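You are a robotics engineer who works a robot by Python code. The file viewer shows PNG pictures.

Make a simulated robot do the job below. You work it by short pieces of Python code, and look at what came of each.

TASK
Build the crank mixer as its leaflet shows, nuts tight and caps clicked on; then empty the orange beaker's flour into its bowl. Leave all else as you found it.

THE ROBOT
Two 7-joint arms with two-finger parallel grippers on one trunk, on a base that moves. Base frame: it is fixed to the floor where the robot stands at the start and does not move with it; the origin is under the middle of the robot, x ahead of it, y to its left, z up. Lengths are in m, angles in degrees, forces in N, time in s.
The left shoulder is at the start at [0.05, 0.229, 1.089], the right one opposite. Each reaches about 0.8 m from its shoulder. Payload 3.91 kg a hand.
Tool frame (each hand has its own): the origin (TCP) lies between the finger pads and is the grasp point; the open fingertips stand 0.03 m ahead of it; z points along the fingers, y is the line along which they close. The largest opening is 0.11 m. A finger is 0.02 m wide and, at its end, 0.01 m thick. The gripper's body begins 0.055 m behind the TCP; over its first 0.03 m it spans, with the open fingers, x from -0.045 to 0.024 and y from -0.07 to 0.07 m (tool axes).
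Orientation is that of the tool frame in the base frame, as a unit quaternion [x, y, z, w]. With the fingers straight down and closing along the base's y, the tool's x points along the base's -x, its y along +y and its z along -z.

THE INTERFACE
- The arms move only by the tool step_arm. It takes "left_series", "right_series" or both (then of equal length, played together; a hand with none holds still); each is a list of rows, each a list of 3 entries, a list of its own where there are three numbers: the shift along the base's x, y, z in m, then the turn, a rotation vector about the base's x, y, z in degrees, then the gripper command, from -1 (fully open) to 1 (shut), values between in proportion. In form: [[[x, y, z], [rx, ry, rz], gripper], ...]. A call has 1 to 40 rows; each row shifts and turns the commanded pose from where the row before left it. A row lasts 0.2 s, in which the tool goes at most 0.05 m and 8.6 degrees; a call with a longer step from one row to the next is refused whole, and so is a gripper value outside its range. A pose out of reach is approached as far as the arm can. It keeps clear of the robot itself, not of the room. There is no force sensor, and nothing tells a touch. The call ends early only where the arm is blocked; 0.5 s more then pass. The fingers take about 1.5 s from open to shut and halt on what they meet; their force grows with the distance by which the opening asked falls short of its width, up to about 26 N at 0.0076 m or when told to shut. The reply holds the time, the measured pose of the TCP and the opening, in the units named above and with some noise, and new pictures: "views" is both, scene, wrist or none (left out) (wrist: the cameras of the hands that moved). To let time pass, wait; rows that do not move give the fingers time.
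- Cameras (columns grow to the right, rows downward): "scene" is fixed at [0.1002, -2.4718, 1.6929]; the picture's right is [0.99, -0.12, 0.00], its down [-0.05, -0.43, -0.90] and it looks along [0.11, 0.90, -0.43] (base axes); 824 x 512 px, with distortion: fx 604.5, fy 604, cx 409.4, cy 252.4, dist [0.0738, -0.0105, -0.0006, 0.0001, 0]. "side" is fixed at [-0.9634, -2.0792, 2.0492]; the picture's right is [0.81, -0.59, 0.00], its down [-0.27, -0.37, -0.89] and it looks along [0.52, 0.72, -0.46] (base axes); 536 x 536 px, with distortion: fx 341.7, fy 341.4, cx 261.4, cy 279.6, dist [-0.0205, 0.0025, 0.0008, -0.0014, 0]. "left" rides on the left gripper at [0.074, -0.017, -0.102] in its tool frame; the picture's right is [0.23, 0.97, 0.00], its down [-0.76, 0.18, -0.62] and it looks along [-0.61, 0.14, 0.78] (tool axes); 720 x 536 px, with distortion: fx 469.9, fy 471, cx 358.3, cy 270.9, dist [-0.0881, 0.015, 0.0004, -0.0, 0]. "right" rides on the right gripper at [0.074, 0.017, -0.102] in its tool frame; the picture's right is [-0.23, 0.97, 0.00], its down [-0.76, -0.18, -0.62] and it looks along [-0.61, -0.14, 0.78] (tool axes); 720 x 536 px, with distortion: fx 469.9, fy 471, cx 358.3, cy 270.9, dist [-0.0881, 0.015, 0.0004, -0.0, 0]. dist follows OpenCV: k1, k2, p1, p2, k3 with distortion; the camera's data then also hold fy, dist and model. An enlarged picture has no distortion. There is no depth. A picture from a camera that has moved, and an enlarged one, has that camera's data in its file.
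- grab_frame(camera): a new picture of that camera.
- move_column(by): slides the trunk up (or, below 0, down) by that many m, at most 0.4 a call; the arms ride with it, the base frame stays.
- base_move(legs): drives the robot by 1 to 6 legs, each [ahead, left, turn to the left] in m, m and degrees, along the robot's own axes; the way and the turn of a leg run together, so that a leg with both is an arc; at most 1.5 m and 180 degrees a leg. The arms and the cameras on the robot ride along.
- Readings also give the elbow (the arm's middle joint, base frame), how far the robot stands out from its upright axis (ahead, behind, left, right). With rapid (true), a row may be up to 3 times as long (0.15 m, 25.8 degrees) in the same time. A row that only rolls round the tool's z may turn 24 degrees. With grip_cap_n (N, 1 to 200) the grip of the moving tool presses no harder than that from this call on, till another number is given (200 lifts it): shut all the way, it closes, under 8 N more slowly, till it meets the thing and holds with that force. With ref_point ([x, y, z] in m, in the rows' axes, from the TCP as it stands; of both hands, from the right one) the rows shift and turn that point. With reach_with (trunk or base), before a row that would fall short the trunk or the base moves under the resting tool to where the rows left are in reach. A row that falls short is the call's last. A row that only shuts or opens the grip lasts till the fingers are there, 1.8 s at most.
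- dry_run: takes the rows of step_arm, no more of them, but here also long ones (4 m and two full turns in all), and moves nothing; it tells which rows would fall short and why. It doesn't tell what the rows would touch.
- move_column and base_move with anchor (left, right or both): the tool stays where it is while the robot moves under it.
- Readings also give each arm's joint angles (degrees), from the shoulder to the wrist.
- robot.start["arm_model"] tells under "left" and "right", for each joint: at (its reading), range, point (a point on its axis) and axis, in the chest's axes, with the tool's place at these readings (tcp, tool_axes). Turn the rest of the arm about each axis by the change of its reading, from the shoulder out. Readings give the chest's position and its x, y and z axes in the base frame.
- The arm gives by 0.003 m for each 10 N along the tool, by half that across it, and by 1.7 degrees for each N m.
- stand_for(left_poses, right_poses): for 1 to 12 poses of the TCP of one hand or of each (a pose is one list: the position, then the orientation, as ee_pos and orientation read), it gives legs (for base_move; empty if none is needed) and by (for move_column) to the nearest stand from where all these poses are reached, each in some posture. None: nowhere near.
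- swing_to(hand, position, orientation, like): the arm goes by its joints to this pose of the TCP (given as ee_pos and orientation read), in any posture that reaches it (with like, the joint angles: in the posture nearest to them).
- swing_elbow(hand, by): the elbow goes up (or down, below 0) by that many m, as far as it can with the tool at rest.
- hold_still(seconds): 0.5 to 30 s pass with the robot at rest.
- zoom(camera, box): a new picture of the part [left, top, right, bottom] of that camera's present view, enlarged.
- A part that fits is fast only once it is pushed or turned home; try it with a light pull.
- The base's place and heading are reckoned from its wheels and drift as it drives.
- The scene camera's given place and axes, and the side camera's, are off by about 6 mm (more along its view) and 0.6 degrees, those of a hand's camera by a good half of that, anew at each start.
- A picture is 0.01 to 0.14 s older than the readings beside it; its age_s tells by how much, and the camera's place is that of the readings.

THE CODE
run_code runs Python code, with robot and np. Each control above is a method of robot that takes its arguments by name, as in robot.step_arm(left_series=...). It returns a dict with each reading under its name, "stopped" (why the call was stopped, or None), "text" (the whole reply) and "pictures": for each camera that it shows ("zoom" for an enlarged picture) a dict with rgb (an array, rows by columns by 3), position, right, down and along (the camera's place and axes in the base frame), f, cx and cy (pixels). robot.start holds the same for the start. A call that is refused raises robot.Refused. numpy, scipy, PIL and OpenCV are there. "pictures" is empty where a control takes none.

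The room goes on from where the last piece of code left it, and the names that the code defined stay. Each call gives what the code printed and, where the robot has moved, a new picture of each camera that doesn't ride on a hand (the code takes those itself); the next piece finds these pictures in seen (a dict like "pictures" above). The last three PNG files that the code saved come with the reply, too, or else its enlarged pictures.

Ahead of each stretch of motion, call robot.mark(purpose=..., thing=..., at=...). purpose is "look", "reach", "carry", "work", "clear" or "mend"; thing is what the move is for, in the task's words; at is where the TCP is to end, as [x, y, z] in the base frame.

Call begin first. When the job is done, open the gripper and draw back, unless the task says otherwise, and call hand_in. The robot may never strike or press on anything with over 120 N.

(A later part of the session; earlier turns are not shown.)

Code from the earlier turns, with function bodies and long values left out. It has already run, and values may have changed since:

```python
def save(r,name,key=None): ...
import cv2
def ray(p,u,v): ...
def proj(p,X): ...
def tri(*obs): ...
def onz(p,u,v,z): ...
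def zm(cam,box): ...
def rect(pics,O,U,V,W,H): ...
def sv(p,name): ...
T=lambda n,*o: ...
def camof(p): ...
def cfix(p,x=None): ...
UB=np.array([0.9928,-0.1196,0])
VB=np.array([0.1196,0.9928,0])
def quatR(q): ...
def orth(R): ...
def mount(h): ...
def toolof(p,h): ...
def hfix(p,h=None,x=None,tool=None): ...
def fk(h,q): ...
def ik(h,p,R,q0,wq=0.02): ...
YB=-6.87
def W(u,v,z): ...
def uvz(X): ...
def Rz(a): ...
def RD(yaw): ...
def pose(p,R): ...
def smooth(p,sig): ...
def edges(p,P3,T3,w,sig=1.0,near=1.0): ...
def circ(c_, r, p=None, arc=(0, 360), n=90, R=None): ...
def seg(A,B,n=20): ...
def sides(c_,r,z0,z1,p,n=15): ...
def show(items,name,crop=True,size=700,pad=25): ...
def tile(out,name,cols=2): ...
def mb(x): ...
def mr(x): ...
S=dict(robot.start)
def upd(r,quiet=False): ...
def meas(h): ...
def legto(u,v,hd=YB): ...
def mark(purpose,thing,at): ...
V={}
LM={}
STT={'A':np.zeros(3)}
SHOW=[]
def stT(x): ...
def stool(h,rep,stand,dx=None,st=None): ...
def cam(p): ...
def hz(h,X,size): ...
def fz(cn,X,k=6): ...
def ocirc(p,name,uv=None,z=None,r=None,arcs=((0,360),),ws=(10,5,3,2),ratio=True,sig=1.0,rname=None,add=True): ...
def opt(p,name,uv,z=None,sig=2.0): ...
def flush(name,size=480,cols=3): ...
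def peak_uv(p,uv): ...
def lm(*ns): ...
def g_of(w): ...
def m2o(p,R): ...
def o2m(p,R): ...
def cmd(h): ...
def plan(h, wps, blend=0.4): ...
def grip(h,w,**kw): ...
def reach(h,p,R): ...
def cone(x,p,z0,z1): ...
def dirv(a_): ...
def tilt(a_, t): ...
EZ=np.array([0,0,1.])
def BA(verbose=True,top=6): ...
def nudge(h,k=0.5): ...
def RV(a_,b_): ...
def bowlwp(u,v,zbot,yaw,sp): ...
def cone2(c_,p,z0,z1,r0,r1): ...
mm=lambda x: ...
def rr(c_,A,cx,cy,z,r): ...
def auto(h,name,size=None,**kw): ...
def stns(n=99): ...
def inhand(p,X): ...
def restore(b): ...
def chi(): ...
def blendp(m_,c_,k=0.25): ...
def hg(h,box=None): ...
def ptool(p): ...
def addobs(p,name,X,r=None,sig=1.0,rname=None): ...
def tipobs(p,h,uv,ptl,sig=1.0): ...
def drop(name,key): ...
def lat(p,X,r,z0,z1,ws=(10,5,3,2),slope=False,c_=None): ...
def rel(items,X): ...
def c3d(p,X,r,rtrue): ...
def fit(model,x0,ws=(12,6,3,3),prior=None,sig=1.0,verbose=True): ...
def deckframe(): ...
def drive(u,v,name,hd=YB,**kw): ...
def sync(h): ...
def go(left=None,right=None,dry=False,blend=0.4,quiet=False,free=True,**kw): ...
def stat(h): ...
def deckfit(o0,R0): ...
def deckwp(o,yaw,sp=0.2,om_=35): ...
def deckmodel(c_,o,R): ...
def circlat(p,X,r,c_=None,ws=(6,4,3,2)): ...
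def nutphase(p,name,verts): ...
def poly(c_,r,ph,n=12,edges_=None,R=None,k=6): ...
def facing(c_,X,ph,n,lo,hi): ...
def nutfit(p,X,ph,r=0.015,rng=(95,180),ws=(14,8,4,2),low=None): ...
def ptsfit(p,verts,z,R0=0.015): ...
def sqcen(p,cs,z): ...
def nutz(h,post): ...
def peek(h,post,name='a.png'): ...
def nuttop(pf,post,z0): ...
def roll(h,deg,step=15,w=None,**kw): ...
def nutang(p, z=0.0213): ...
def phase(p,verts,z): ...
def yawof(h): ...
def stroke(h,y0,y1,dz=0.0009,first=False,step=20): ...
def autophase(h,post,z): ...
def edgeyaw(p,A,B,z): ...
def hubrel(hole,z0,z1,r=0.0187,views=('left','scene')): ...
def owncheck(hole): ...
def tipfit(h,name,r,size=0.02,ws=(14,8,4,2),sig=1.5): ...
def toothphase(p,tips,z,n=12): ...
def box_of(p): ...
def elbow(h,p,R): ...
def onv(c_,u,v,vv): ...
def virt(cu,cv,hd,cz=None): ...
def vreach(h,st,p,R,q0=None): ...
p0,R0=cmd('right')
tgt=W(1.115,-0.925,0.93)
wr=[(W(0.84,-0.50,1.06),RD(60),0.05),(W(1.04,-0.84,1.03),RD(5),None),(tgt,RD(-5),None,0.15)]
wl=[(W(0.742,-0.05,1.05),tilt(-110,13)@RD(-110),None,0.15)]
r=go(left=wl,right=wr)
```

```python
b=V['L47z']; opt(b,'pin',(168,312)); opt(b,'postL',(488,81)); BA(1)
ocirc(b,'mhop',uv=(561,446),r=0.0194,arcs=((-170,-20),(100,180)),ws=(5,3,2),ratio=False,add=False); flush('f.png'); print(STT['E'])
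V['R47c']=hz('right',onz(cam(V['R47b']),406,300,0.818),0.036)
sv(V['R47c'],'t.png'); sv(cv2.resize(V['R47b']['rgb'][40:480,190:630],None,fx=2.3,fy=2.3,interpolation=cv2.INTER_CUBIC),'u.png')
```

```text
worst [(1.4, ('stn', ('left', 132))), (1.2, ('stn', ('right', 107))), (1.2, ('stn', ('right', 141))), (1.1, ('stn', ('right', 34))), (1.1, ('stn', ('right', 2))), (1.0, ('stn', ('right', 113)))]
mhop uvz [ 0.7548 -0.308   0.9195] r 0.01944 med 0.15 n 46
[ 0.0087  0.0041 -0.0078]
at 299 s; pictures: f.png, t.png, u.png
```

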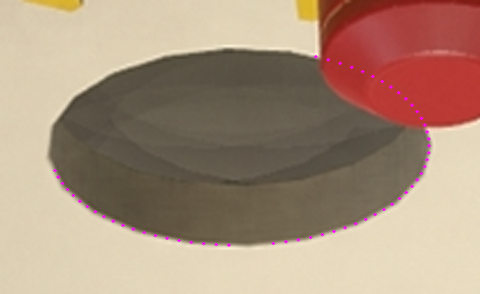

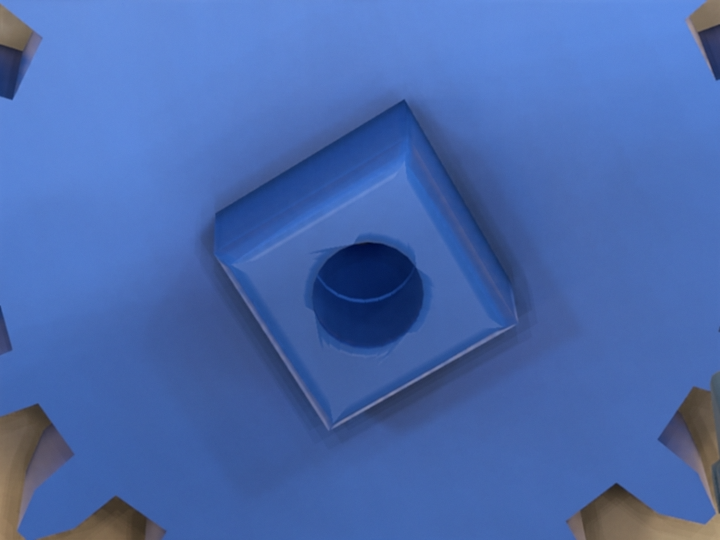

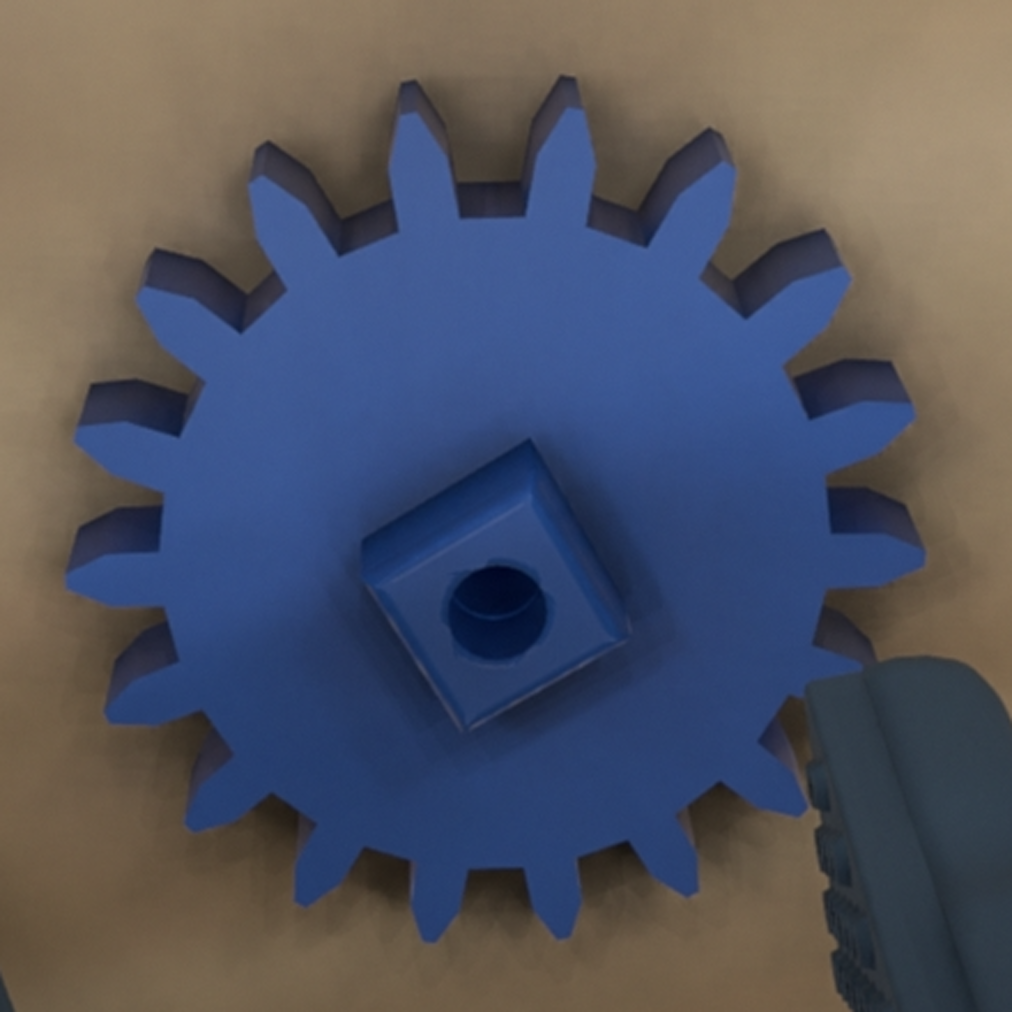

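```python
ocirc(V['L47z'],'mhop',uv=(561,446),r=0.0194,arcs=((-170,-20),(100,180)),ws=(5,3,2),ratio=False); SHOW.clear(); BA(0)
tips=np.array([(409,114),(572,108),(729,164),(846,272),(913,410),(924,555),(801,811),(691,895),(563,938),(431,941),(302,903),(191,826),(107,714),(67,578),(77,433),(142,293),(257,178)])
tips=(tips+.5)/2.3-.5+[190,40]
ph,Xg=toothphase(V['R47b'],tips,0.812,18)
c_=cam(V['R47c'])
for z in (0.820,0.821,0.822): print(z,uvz(onz(c_,368,295,z))-uvz(Xg))
m,yb=sqcen(V['R47c'],[(405,170),(503,322),(331,421),(233,266)],0.821)
e0=onz(c_,216,213,0.812);e1=onz(c_,405,100,0.812); print('foot edge',np.linalg.norm(e1-e0),np.degrees(np.arctan2((e1-e0)@VB,(e1-e0)@UB)))
c0=cam(V['R47']); print('wall',uvz(onz(c0,300,299,0.8)),uvz(onz(c0,700,192,0.8)),'leaflet',uvz(onz(c0,82,10,0.8)),uvz(onz(c0,225,235,0.8)))
print('bottom tips r',[np.linalg.norm((onz(cam(V['R47b']),*((np.array(t)+.5)/2.3-.5+[190,40]),0.8)-Xg)[:2]) for t in ((408,81),(567,76))])
```

```text
mhop uvz [ 0.7548 -0.308   0.9195] r 0.01944 med 0.15 n 46
gear [ 1.1216 -0.9327  0.812 ] 0.039779332306186736 phase -6.882830692089334
0.82 [ 0.0009 -0.0002  0.008 ]
0.821 [ 0.0005 -0.0001  0.009 ]
0.822 [0.0001 0.     0.01  ]
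square [ 1.1222 -0.9328  0.821 ] side 0.01564 yaw 13.20
foot edge 0.01790174434822419 102.86600307908957
wall [ 1.2211 -1.0155  0.8   ] [ 1.218  -0.7631  0.8   ] leaflet [ 1.026  -1.0429  0.8   ] [ 1.1592 -1.0385  0.8   ]
bottom tips r [np.float64(0.03975206261749804), np.float64(0.03974403907589149)]
at 299 s; pictures: none, as the robot has not moved
```

```python
LM['blue']=Xg.copy()
p0,R0=cmd('right'); pt=ptool(V['R47b'])[0]; print(uvz(p0),uvz(pt))
g=np.r_[(Xg+(p0-pt)*0.5)[:2],0.8442]
mark('reach','blue gear',g)
r=go(right=[(g+0.03*EZ,RD(13.1),0.034,0.10),(g,RD(13.1),0.030,0.05)])
V['R48b']=hz('right',np.r_[g[:2],0.818],0.04); sv(V['R48b'],'t.png')
```

```text
[ 1.1065 -0.9361  0.9298] [ 1.1066 -0.9362  0.9298]
right t 301.0 uvz [ 1.123  -0.9311  0.8455] err mm [1.5 1.5 1.3] rot [ 0.05 -0.12 -0.16] w 0.0301 q [66, 80, -102, 48, 112, -62, -12] cz 1.203
at 301 s; pictures: scene, side, t.png
```

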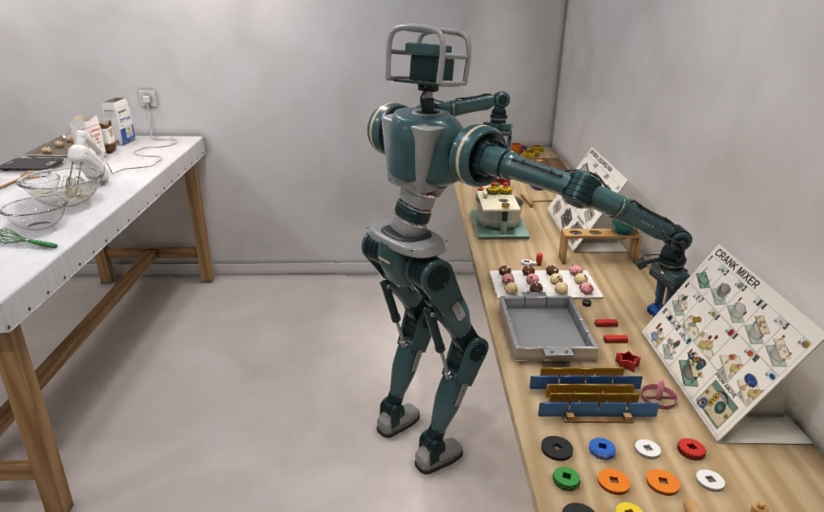

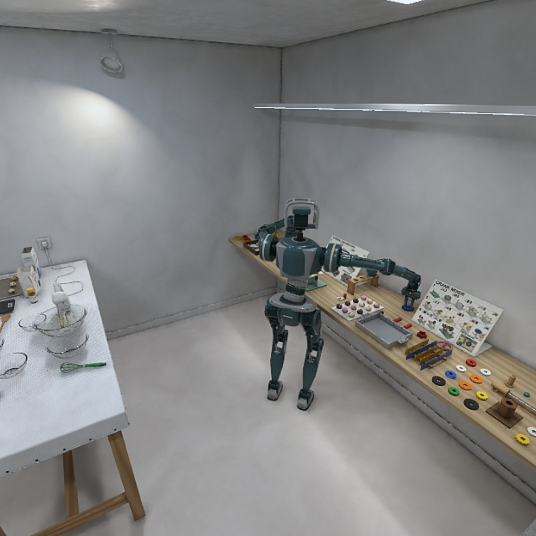

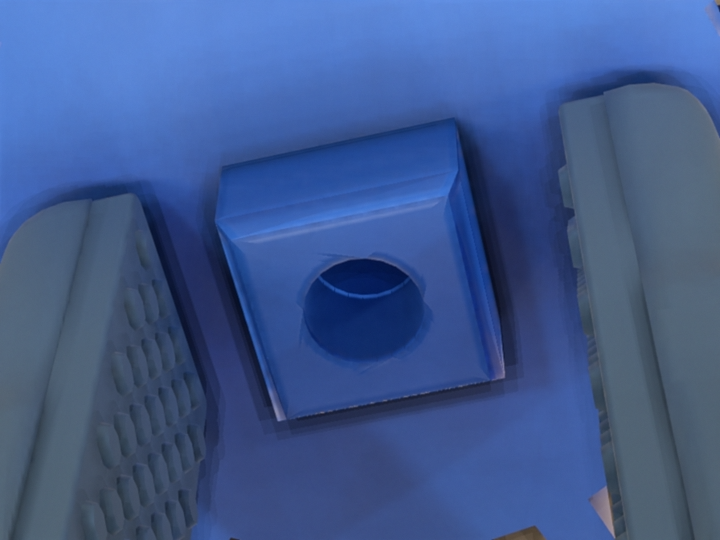

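```python
p=V['R48b']; c_=cam(p); pt,Rt=ptool(p); print(uvz(pt))
X=onz(c_,364,310,0.822); print(inhand(p,X))
e0=onz(c_,223,167,0.812);e1=onz(c_,456,119,0.812); print('foot edge',np.linalg.norm(e1-e0),np.degrees(np.arctan2((e1-e0)@VB,(e1-e0)@UB)), inhand(p,(e0+e1)/2))
Xt,e=tri((c_,364,310),(cam(V['R47c']),368,295)); print(uvz(Xt),e)
# yellow gear A phase from the picture after the washer
opt(V['R46'],'pin',(460,293)); opt(V['R46'],'postL',(202,411)); BA(0)
sv(cv2.resize(V['R46']['rgb'][0:240,60:400],None,fx=3,fy=3,interpolation=cv2.INTER_CUBIC),'u.png')
V['L48a']=hz('left',LM['tA']-0.018*EZ,0.05); sv(V['L48a'],'t.png')
```

```text
[ 1.1223 -0.9319  0.8448]
[ 0.0003 -0.0007  0.0228]
foot edge 0.018023327936036945 102.94768767864149 [ 0.009  -0.0008  0.0328]
[ 1.1209 -0.9326  0.8241] [0.0001, 0.0001]
at 301 s; pictures: u.png, t.png
```

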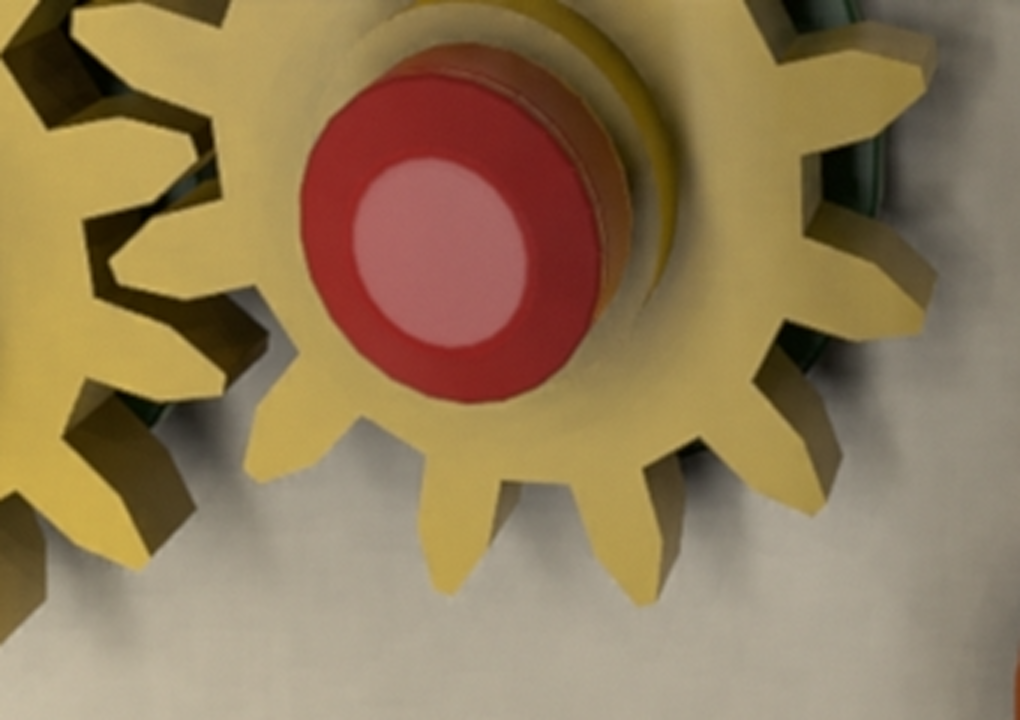

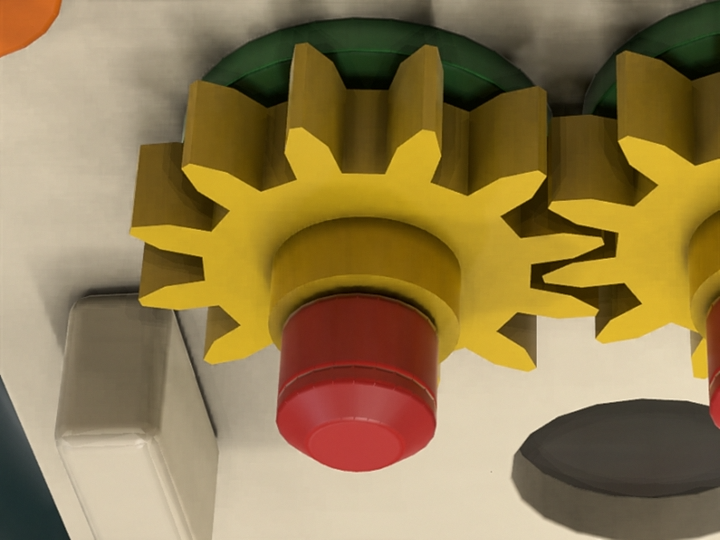

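```python
t1=(np.array([(73,22),(112,270),(255,476),(444,594),(648,603),(818,508),(922,322),(923,77)])+.5)/3-.5+[60,0]
ph1,XA1=toothphase(V['R46'],t1,0.9398)
ph2,XA2=toothphase(V['L48a'],[(295,129),(428,131),(544,174),(602,242),(595,313),(530,369),(209,362),(139,301),(132,232),(185,167)],0.9398)
loc=np.degrees(np.arctan2((LM['pin']-LM['tA'])@VB,(LM['pin']-LM['tA'])@UB)); print('line',loc,np.linalg.norm((LM['pin']-LM['tA'])[:2]))
for ph in (ph1,ph2):
    dA=(ph-loc+15)%30-15; gap=loc-180-dA*12/18; print(dA,(gap+10)%20)
grip('right',0.0)
V['R49b']=hz('right',np.r_[g[:2],0.818],0.04); V['R49g']=hz('right',np.r_[g[:2],0.812],0.085); tile([V['R49b'],V['R49g']],'t.png')
```

```text
gear [ 0.7246 -0.2272  0.9398] 0.02792914023232005 phase 9.115157764146323
gear [ 0.7246 -0.2276  0.9398] 0.0279040732037192 phase 8.860670975755093
line 135.94347139697535 0.060306901544972875
-6.828313632829037 10.495680485528048
-7.082800421220256 10.665338344455527
right t 301.6 uvz [ 1.1231 -0.9311  0.8456] err mm [1.  1.1 0.9] rot [ 0.06 -0.08 -0.12] w 0.017 q [67, 80, -102, 48, 112, -62, -12] cz 1.203
at 302 s; pictures: scene, side, t.png
```

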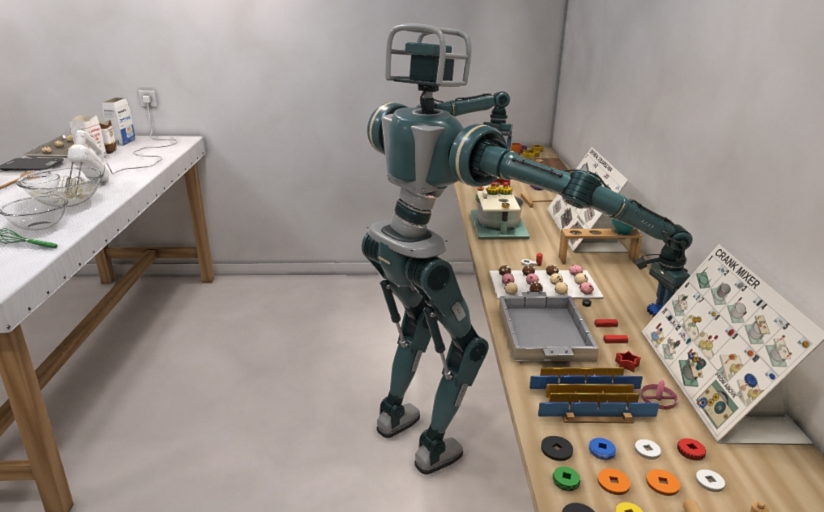

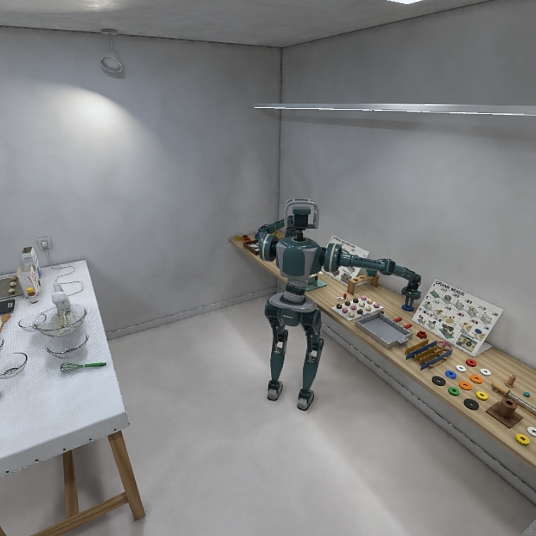

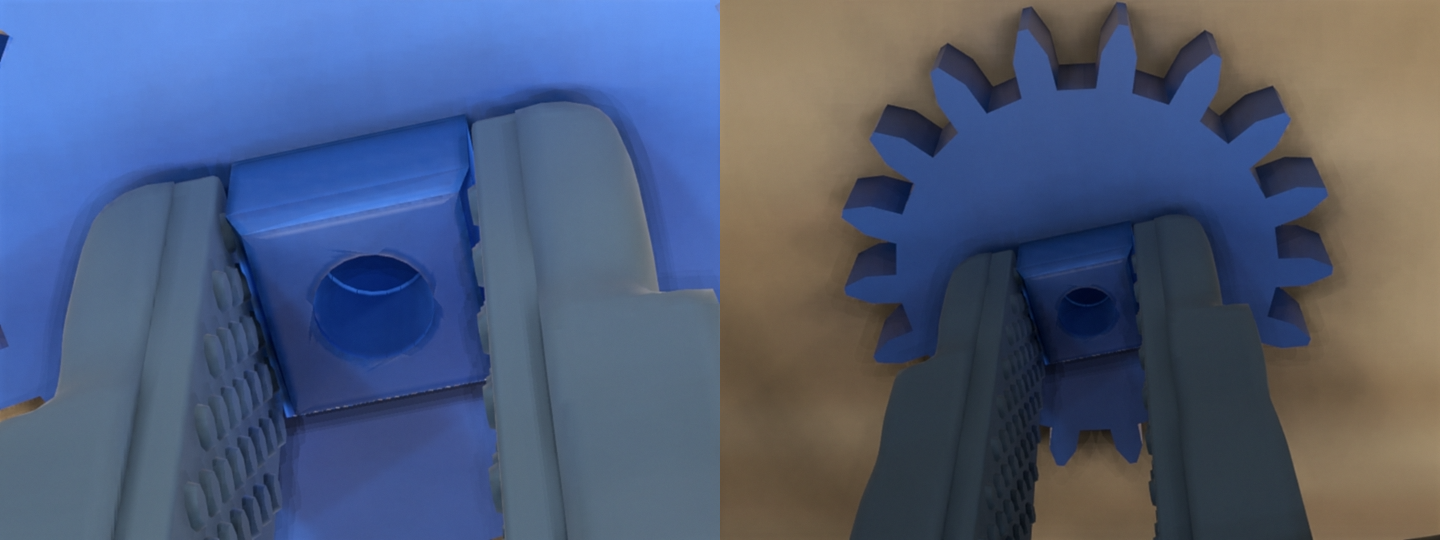

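```python
q=V['R49b']; ihb=inhand(q,onz(cam(q),374,308,0.822)); print(ihb)
tips=np.array([(303,30),(403,24),(495,53),(565,113),(605,191),(611,268),(587,342),(414,461),(341,464),(155,358),(125,290),(123,214),(153,136),(215,69)])
phb,Xb=toothphase(V['R49g'],tips,0.812,18); print(inhand(q,Xb), yawof('right'))
p0,R0=cmd('right'); R1=RD(130.6)
tgt=np.r_[(LM['pin']-R1@np.r_[ihb[:2],0])[:2],1.017]
mark('carry','blue gear',tgt)
wr=[(p0+0.06*EZ-0.005*UB,None,None,0.12),(W(1.02,-0.82,1.03),RD(25),None),(W(0.80,-0.40,1.06),RD(110),None),(W(0.70,-0.215,1.04),R1,None),(tgt,R1,None,0.08)]
r=go(right=wr)
V['R50g']=hz('right',np.r_[LM['pin'][:2],0.975],0.095); V['L50g']=hz('left',LM['pin']+0.003*EZ+0.01*UB,0.09); V['R50']=hg('right')
tile([V['R50g'],V['L50g'],V['R50']],'t.png')
```

```text
[0.0003 0.     0.0229]
gear [ 1.1218 -0.932   0.812 ] 0.039744289140144086 phase -6.828388740483582
[ 0.0006 -0.      0.0329] 13.044175875664429
right t 307.7 uvz [ 0.6797 -0.1864  1.0169] err mm [-1.2 -1.1 -0.1] rot [ 0.07 -0.06 -0.23] w 0.0169 q [90, -14, -89, 63, 90, -91, -16] cz 1.2043
at 308 s; pictures: scene, side, t.png
```

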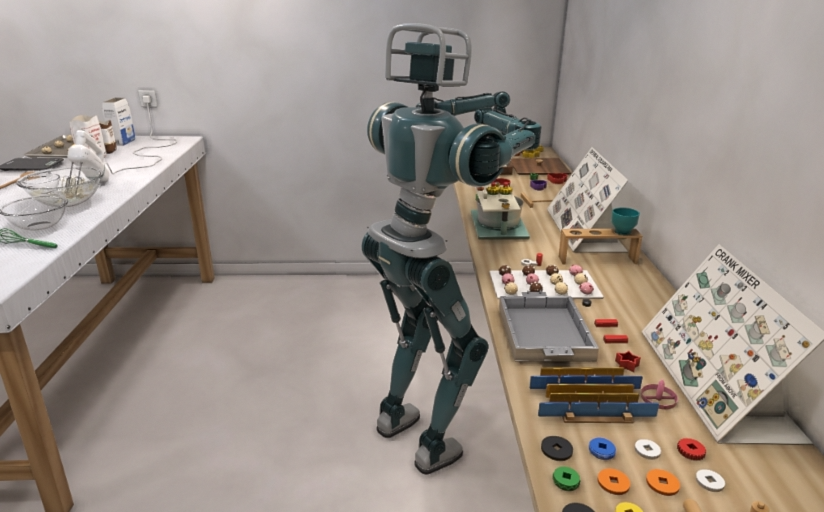

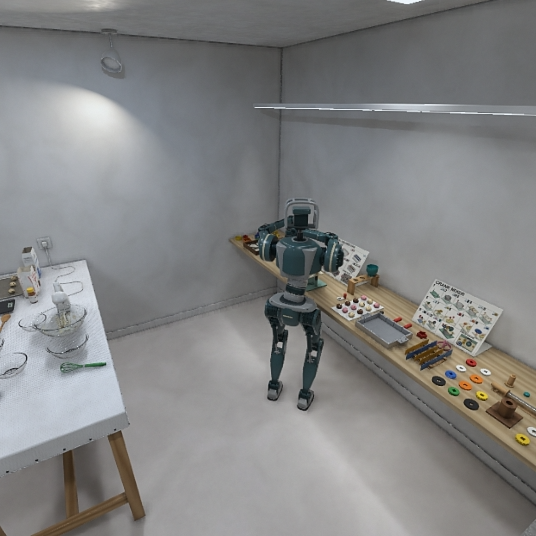

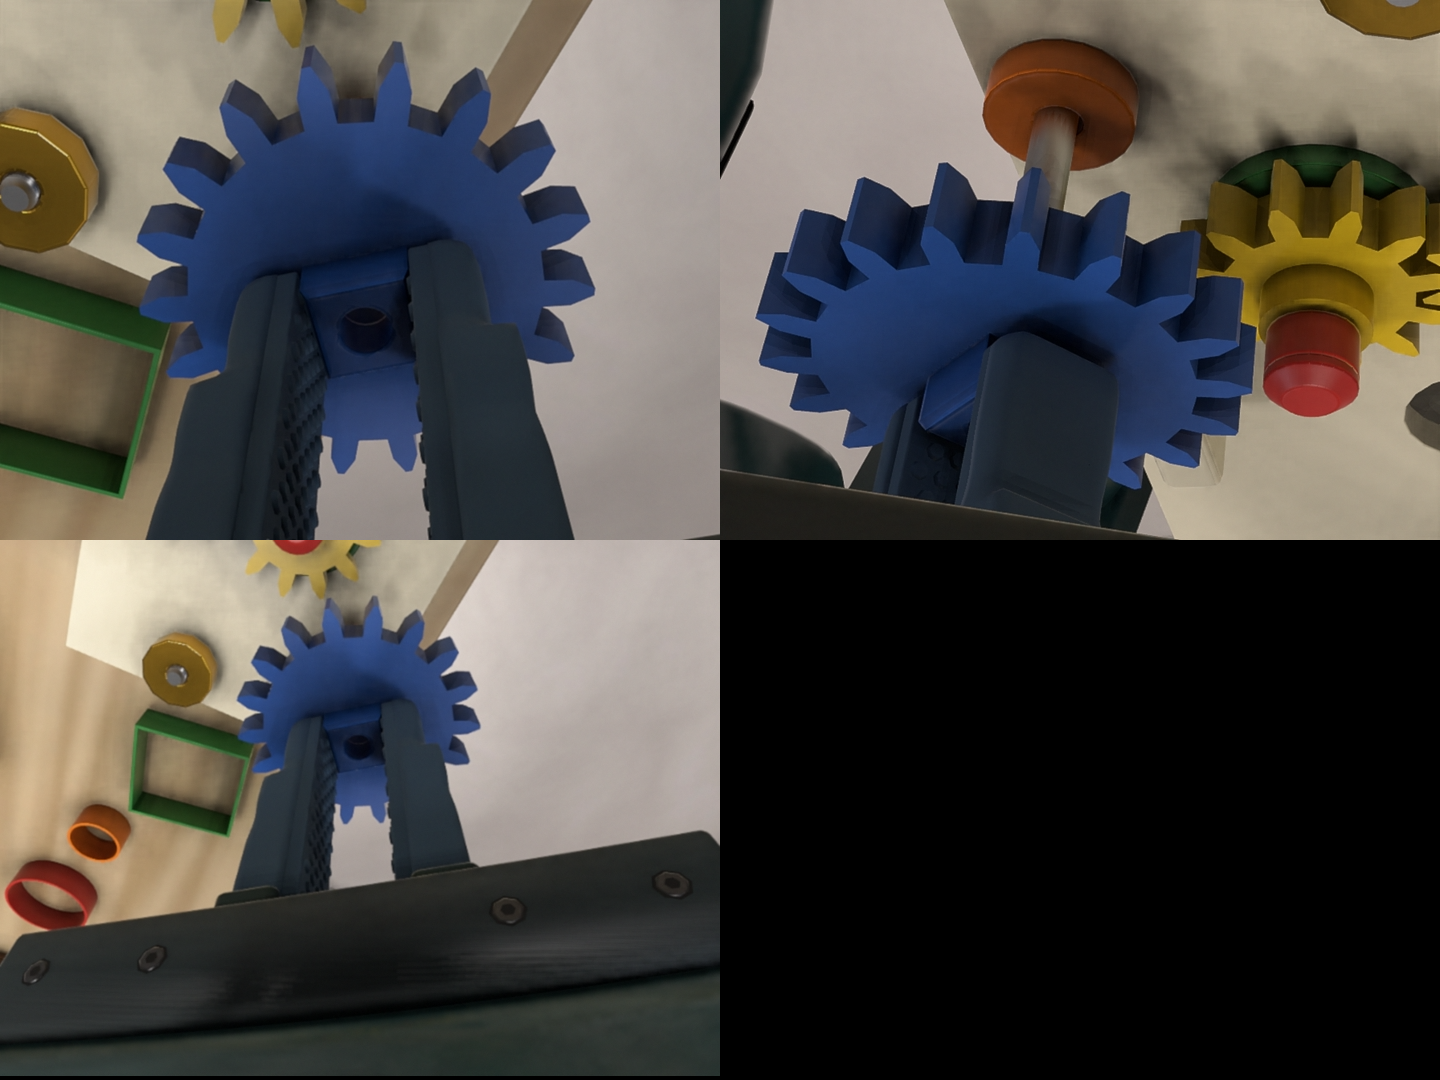

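```python
a,b=V['R50g'],V['L50g']
opt(a,'postL',(14,194),sig=2)
V['L50p']=hz('left',LM['postL'],0.035)
ocirc(V['L50p'],'postL',r=0.003,rname='x',ratio=False,ws=(8,4,2))
flush('f.png'); BA(1); print(STT['E'])
pt=ptool(a)[0]; zt=pt[2]-0.0329; print(uvz(pt))
tr=[(312,65),(397,59),(486,86),(553,143),(589,215),(594,290),(573,357),(409,469),(343,472),(169,373),(141,310),(138,240),(166,171),(224,106)]
tl=[(207,230),(304,237),(393,259),(464,294),(512,341),(531,388),(519,430),(477,464),(417,487),(126,444),(71,406),(40,363),(37,315),(65,274),(127,243)]
for dz in (0,-0.001,0.001):
    p1_,X1=toothphase(a,tr,zt+dz,18); p2_,X2=toothphase(b,tl,zt+dz,18); print(dz,(uvz(X1)-uvz(LM['pin']))[:2]*1000,(uvz(X2)-uvz(LM['pin']))[:2]*1000,p1_%20,p2_%20)
for uv in ((222,41),(297,46)):
    d=onz(cam(a),*uv,0.9398)-LM['tA']; print(np.linalg.norm(d[:2]),np.degrees(np.arctan2(d@VB,d@UB)))
```

```text
postL uvz [ 0.7476 -0.1494  0.9379] r 0.00298 med 0.09 n 90
worst [(1.3, ('stn', ('left', 132))), (1.3, ('stn', ('right', 141))), (1.2, ('stn', ('right', 107))), (1.1, ('stn', ('right', 2))), (1.0, ('stn', ('right', 113))), (1.0, ('stn', ('right', 34)))]
[ 0.0094  0.0072 -0.0111]
[ 0.6798 -0.184   1.0172]
gear [ 0.6799 -0.1846  0.9843] 0.03973629331012962 phase -9.067598001832144
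gear [ 0.6807 -0.1835  0.9843] 0.03949510791732255 phase -9.085440071445614
0 [-1.1189  0.8989] [-0.3859  2.0257] 10.932401998167856 10.914559928554386
gear [ 0.6797 -0.1841  0.9833] 0.04002841350415011 phase -9.067598001873957
gear [ 0.6801 -0.185   0.9833] 0.03976892725539867 phase -9.085440071465644
-0.001 [-1.3744  1.3883] [-0.962   0.4817] 10.932401998126043 10.914559928534356
gear [ 0.6802 -0.1851  0.9853] 0.03944417311611126 phase -9.067598001793172
gear [ 0.6813 -0.1819  0.9853] 0.039221288579240086 phase -9.085440071472306
0.001 [-0.8634  0.4095] [0.1902 3.5697] 10.932401998206828 10.914559928527694
0.028579365532140872 100.324018842777
0.028750097770188894 129.47435199969064
at 308 s; pictures: f.png
```

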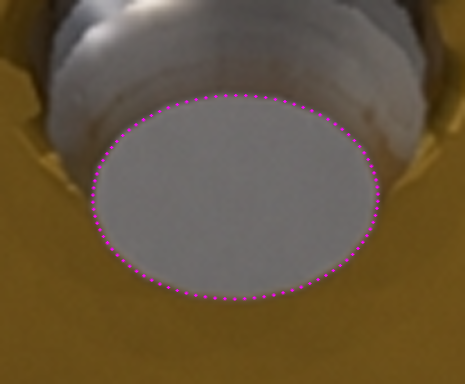

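```python
p0,R0=cmd('right'); p1=p0+0.0009*UB-0.0007*VB
mark('carry','blue gear',p1-0.030*EZ)
r=go(right=[(p1-0.008*EZ,Rz(-0.25)@R0,None,0.03),(p1-0.0305*EZ,None,None,0.02)],blend=0.3,free=False)
M=LM['pin']+(LM['tA']-LM['pin'])*0.6; M[2]=0.942
V['R51m']=hz('right',M,0.035); V['L51m']=hz('left',M,0.045); V['R51g']=hz('right',np.r_[LM['pin'][:2],0.95],0.095)
tile([V['R51m'],V['L51m'],V['R51g']],'t.png')
```

```text
right t 309.7 uvz [ 0.6806 -0.1859  0.9878] err mm [-0.7 -0.8  1.4] rot [0.06 0.07 0.07] w 0.0169 q [87, -14, -91, 63, 87, -88, -16] cz 1.2043
at 310 s; pictures: scene, side, t.png
```

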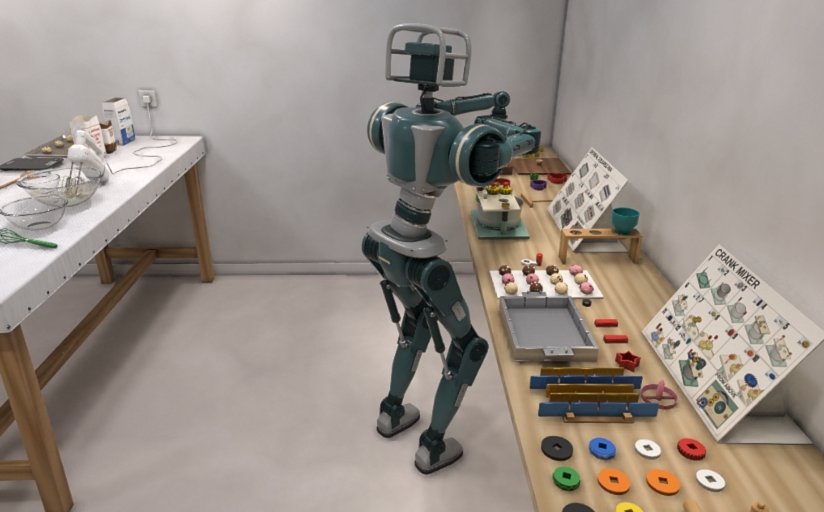

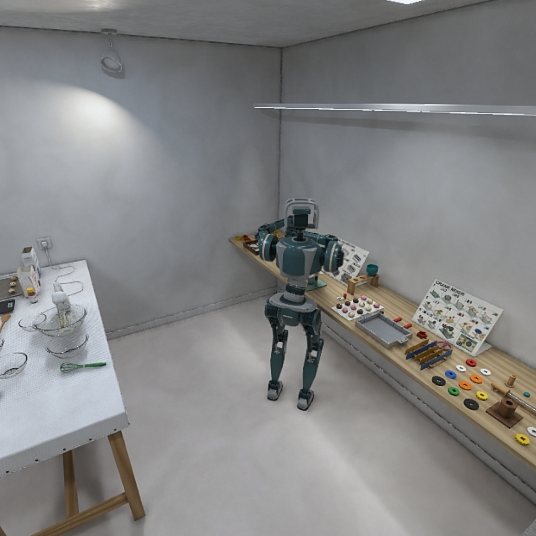

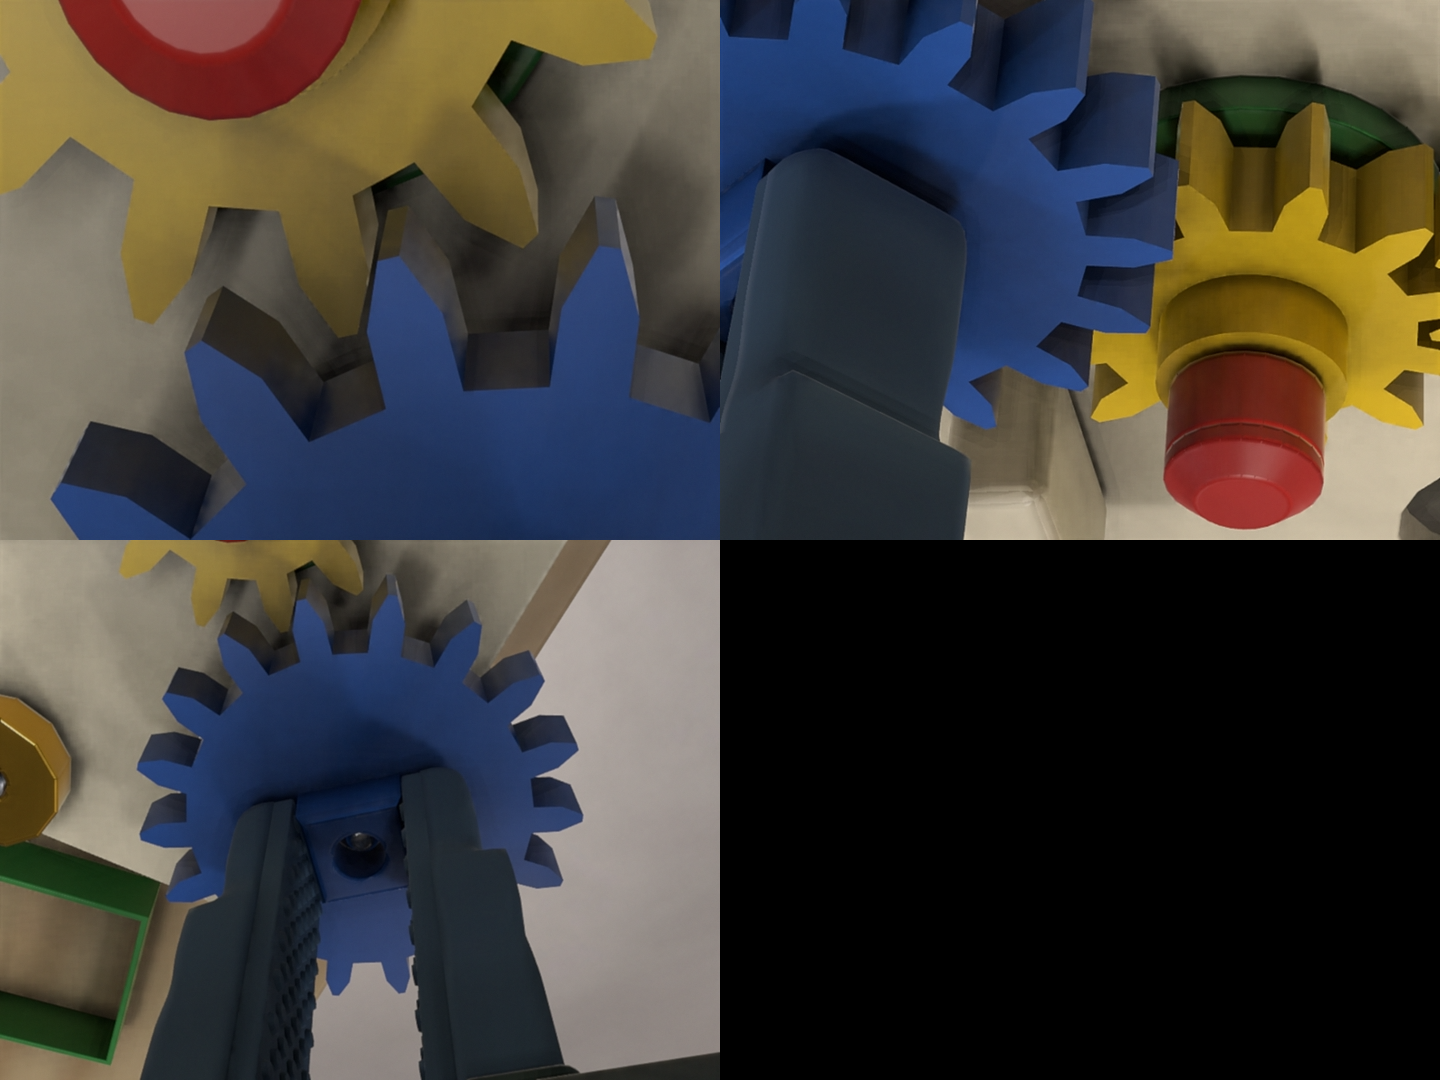

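```python
a=V['R51m']; c_=cam(a); pt=ptool(a)[0]; zt=pt[2]-0.0329; print(uvz(pt),zt)
def pl(pts,z): return np.array([uvz(onz(c_,u,v,z))[:2] for u,v in pts])*1000
B1=pl([(385,408),(367,330),(378,260),(399,256),(440,320),(463,390)],zt); B2=pl([(245,483),(200,420),(186,352),(203,341),(272,395),(309,440)],zt); B3=pl([(549,386),(558,312),(597,248),(618,246),(638,320),(631,398)],zt)
Y1=pl([(280,212),(298,283),(338,337),(358,335),(368,268),(353,195)],0.9398); Y2=pl([(415,163),(460,224),(523,247),(537,235),(520,162),(472,106)],0.9398); Y3=pl([(133,180),(121,255),(134,320),(153,324),(189,281),(209,208)],0.9398)
import matplotlib; matplotlib.use('Agg'); import matplotlib.pyplot as plt
```

```text
[ 0.6811 -0.1853  0.9868] 0.9539044170692562
Traceback (most recent call last):
  File "code156", line 6, in <module>
    import matplotlib; matplotlib.use('Agg'); import matplotlib.pyplot as plt
    ^^^^^^^^^^^^^^^^^
ModuleNotFoundError: No module named 'matplotlib'
at 310 s; pictures: none, as the robot has not moved
```

```python
im=np.full((700,700,3),255,np.uint8); c0=Y1.mean(0)
for P,col in ((B1,(0,0,255)),(B2,(0,0,255)),(B3,(0,0,255)),(Y1,(200,160,0)),(Y2,(200,160,0)),(Y3,(200,160,0))):
    cv2.polylines(im,[np.int32((P-c0)*[20,-20]+350)],False,col,1,cv2.LINE_AA)
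sv(im,'t.png')
def dens(P): return np.vstack([np.linspace(P[i],P[i+1],40) for i in range(len(P)-1)])
for n1,P in (('B1',B1),('B2',B2),('B3',B3)):
    print(n1,[round(float(np.linalg.norm(dens(P)[:,None]-dens(Q)[None],axis=2).min()),2) for Q in (Y3,Y1,Y2)])
```

```text
B1 [12.02, 0.85, 1.65]
B2 [1.67, 2.19, 13.71]
B3 [23.83, 12.81, 1.65]
at 310 s; pictures: t.png
```

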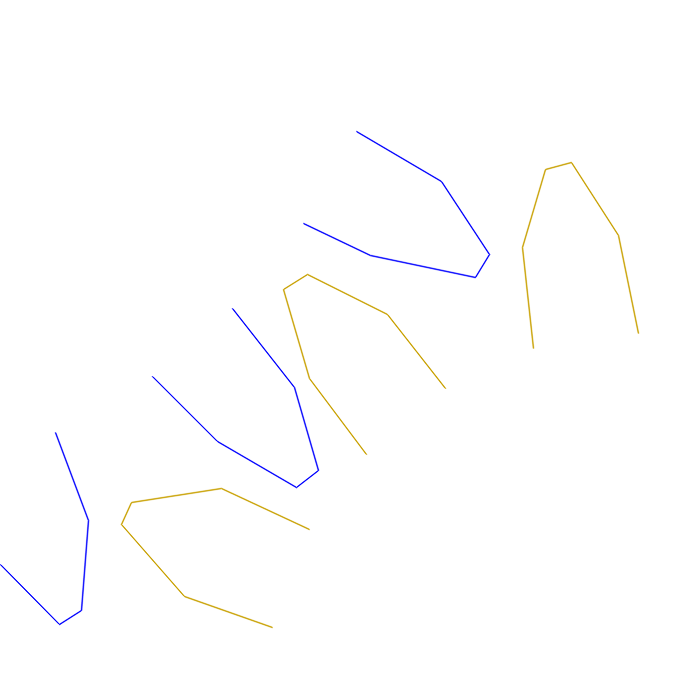

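```python
p0,R0=cmd('right')
mark('carry','blue gear',p0-0.0145*EZ)
r=go(right=[(p0-0.002*EZ,Rz(-0.5)@R0,None,0.015),(p0-0.0145*EZ,None,None,0.02)],blend=0.3,free=False)
M[2]=0.938
V['R52m']=hz('right',M,0.045); V['L52m']=hz('left',M-0.01*UB,0.08); V['R52g']=hz('right',np.r_[LM['pin'][:2],0.94],0.095)
tile([V['R52m'],V['L52m'],V['R52g']],'t.png')
```

```text
right t 311.2 uvz [ 0.6818 -0.1846  0.9728] err mm [0.5 0.5 0.9] rot [-0.07  0.18  0.13] w 0.0169 q [85, -14, -92, 62, 86, -87, -16] cz 1.2043
at 311 s; pictures: scene, side, t.png
```

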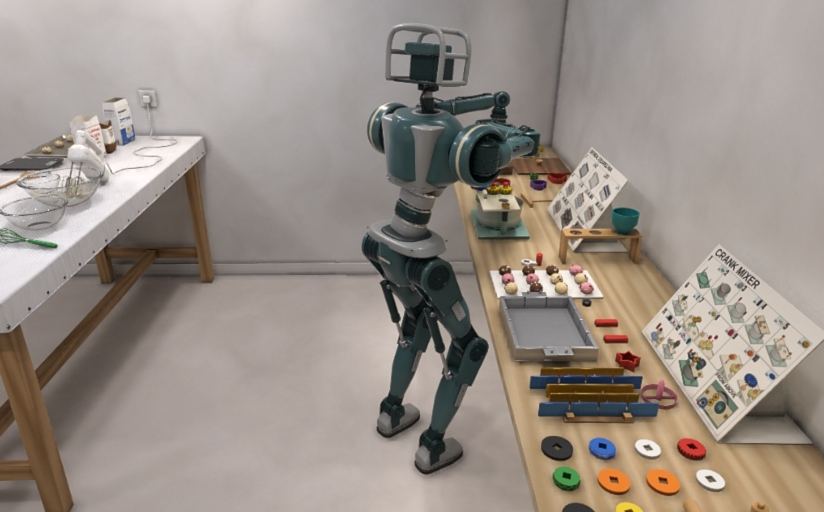

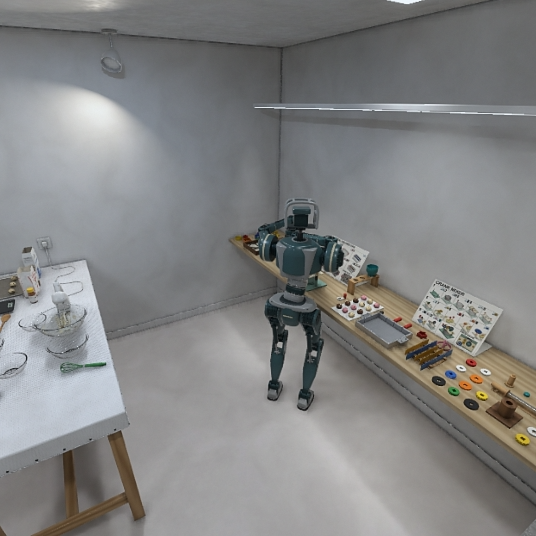

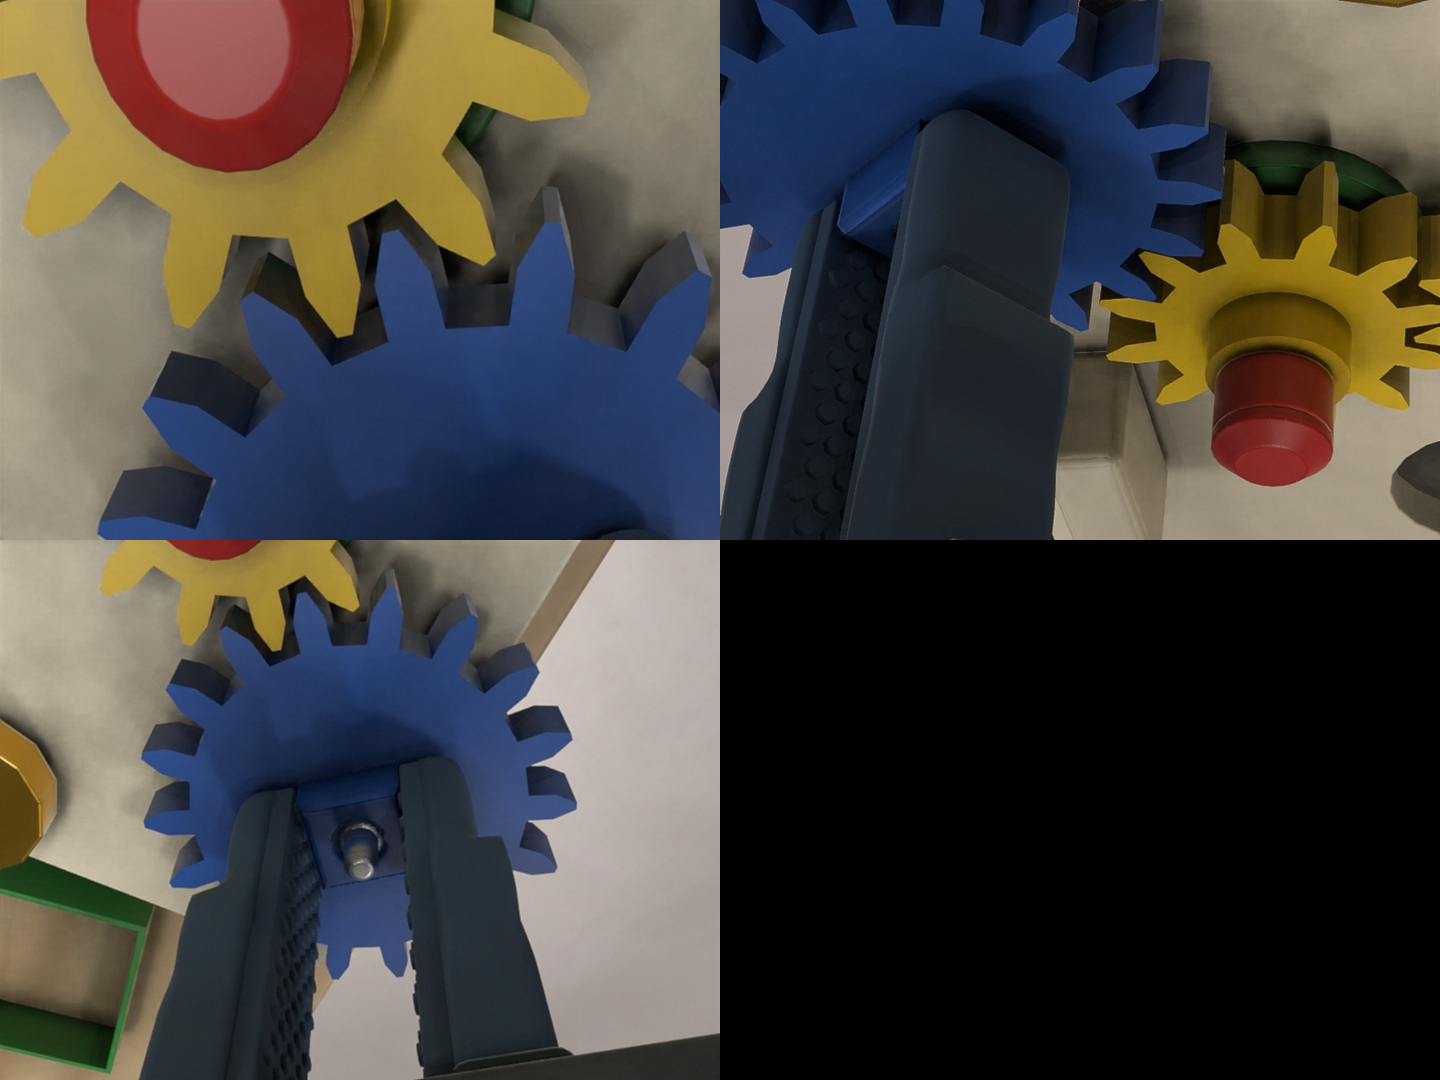

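```python
p0,R0=cmd('right')
mark('clear','blue gear',p0+0.05*EZ)
grip('right',0.030)
V['R53b']=hz('right',np.r_[LM['pin'][:2],0.948],0.04); V['R53g']=hz('right',np.r_[LM['pin'][:2],0.94],0.095)
print(list(LM.keys()))
ck=LM['crank'] if 'crank' in LM else W(0.796,-0.6075,0.81)
tgt=np.r_[ck[:2],0.875]
mark('reach','crank',tgt)
wr=[(p0+0.055*EZ,None,None,0.12),(W(0.76,-0.38,1.04),RD(70),0.05),(W(0.796,-0.58,0.97),RD(-8),None),(tgt,RD(-13.8),None,0.12)]
r=go(right=wr)
V['R54']=hg('right'); V['R54c']=hz('right',ck+0.008*UB,0.07); V['L54']=hz('left',np.r_[LM['pin'][:2],0.945],0.07)
tile([V['R53b'],V['L54'],V['R54'],V['R54c']],'t.png')
```

```text
right t 311.8 uvz [ 0.6823 -0.1828  0.9728] err mm [1.  2.3 0.9] rot [-0.16  0.19  0.05] w 0.0303 q [85, -14, -92, 62, 86, -87, -16] cz 1.2043
['dhL', 'dw1', 'dw2', 'dhop', 'dhR', 'nut1', 'nut2', 'sp2', 'washer', 'oc', 'rc', 'postL', 'postR', 'shL', 'shR', 'c1', 'c2', 'c3', 'c4', 'sp1', 'g1', 'g2', 'cap1', 'crank', 'knob', 'w1', 'w2', 'hopper', 'bowl', 'bcap', 'beaker', 'dpin', 'lTL', 'lTR', 'lBR', 'pink', 'kc', 'pin', 'mw1', 'mw2', 'mhop', 'w1f', 'w1s', 'w2s', 'sA', 'sB', 'tA', 'tB', 'cap2', 'blue']
right t 317.4 uvz [ 0.7983 -0.6082  0.8751] err mm [ 1.7 -0.3  0.1] rot [0.16 0.13 0.03] w 0.0501 q [68, 72, -101, 138, 61, -74, 122] cz 1.2026
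at 317 s; pictures: scene, side, t.png
```

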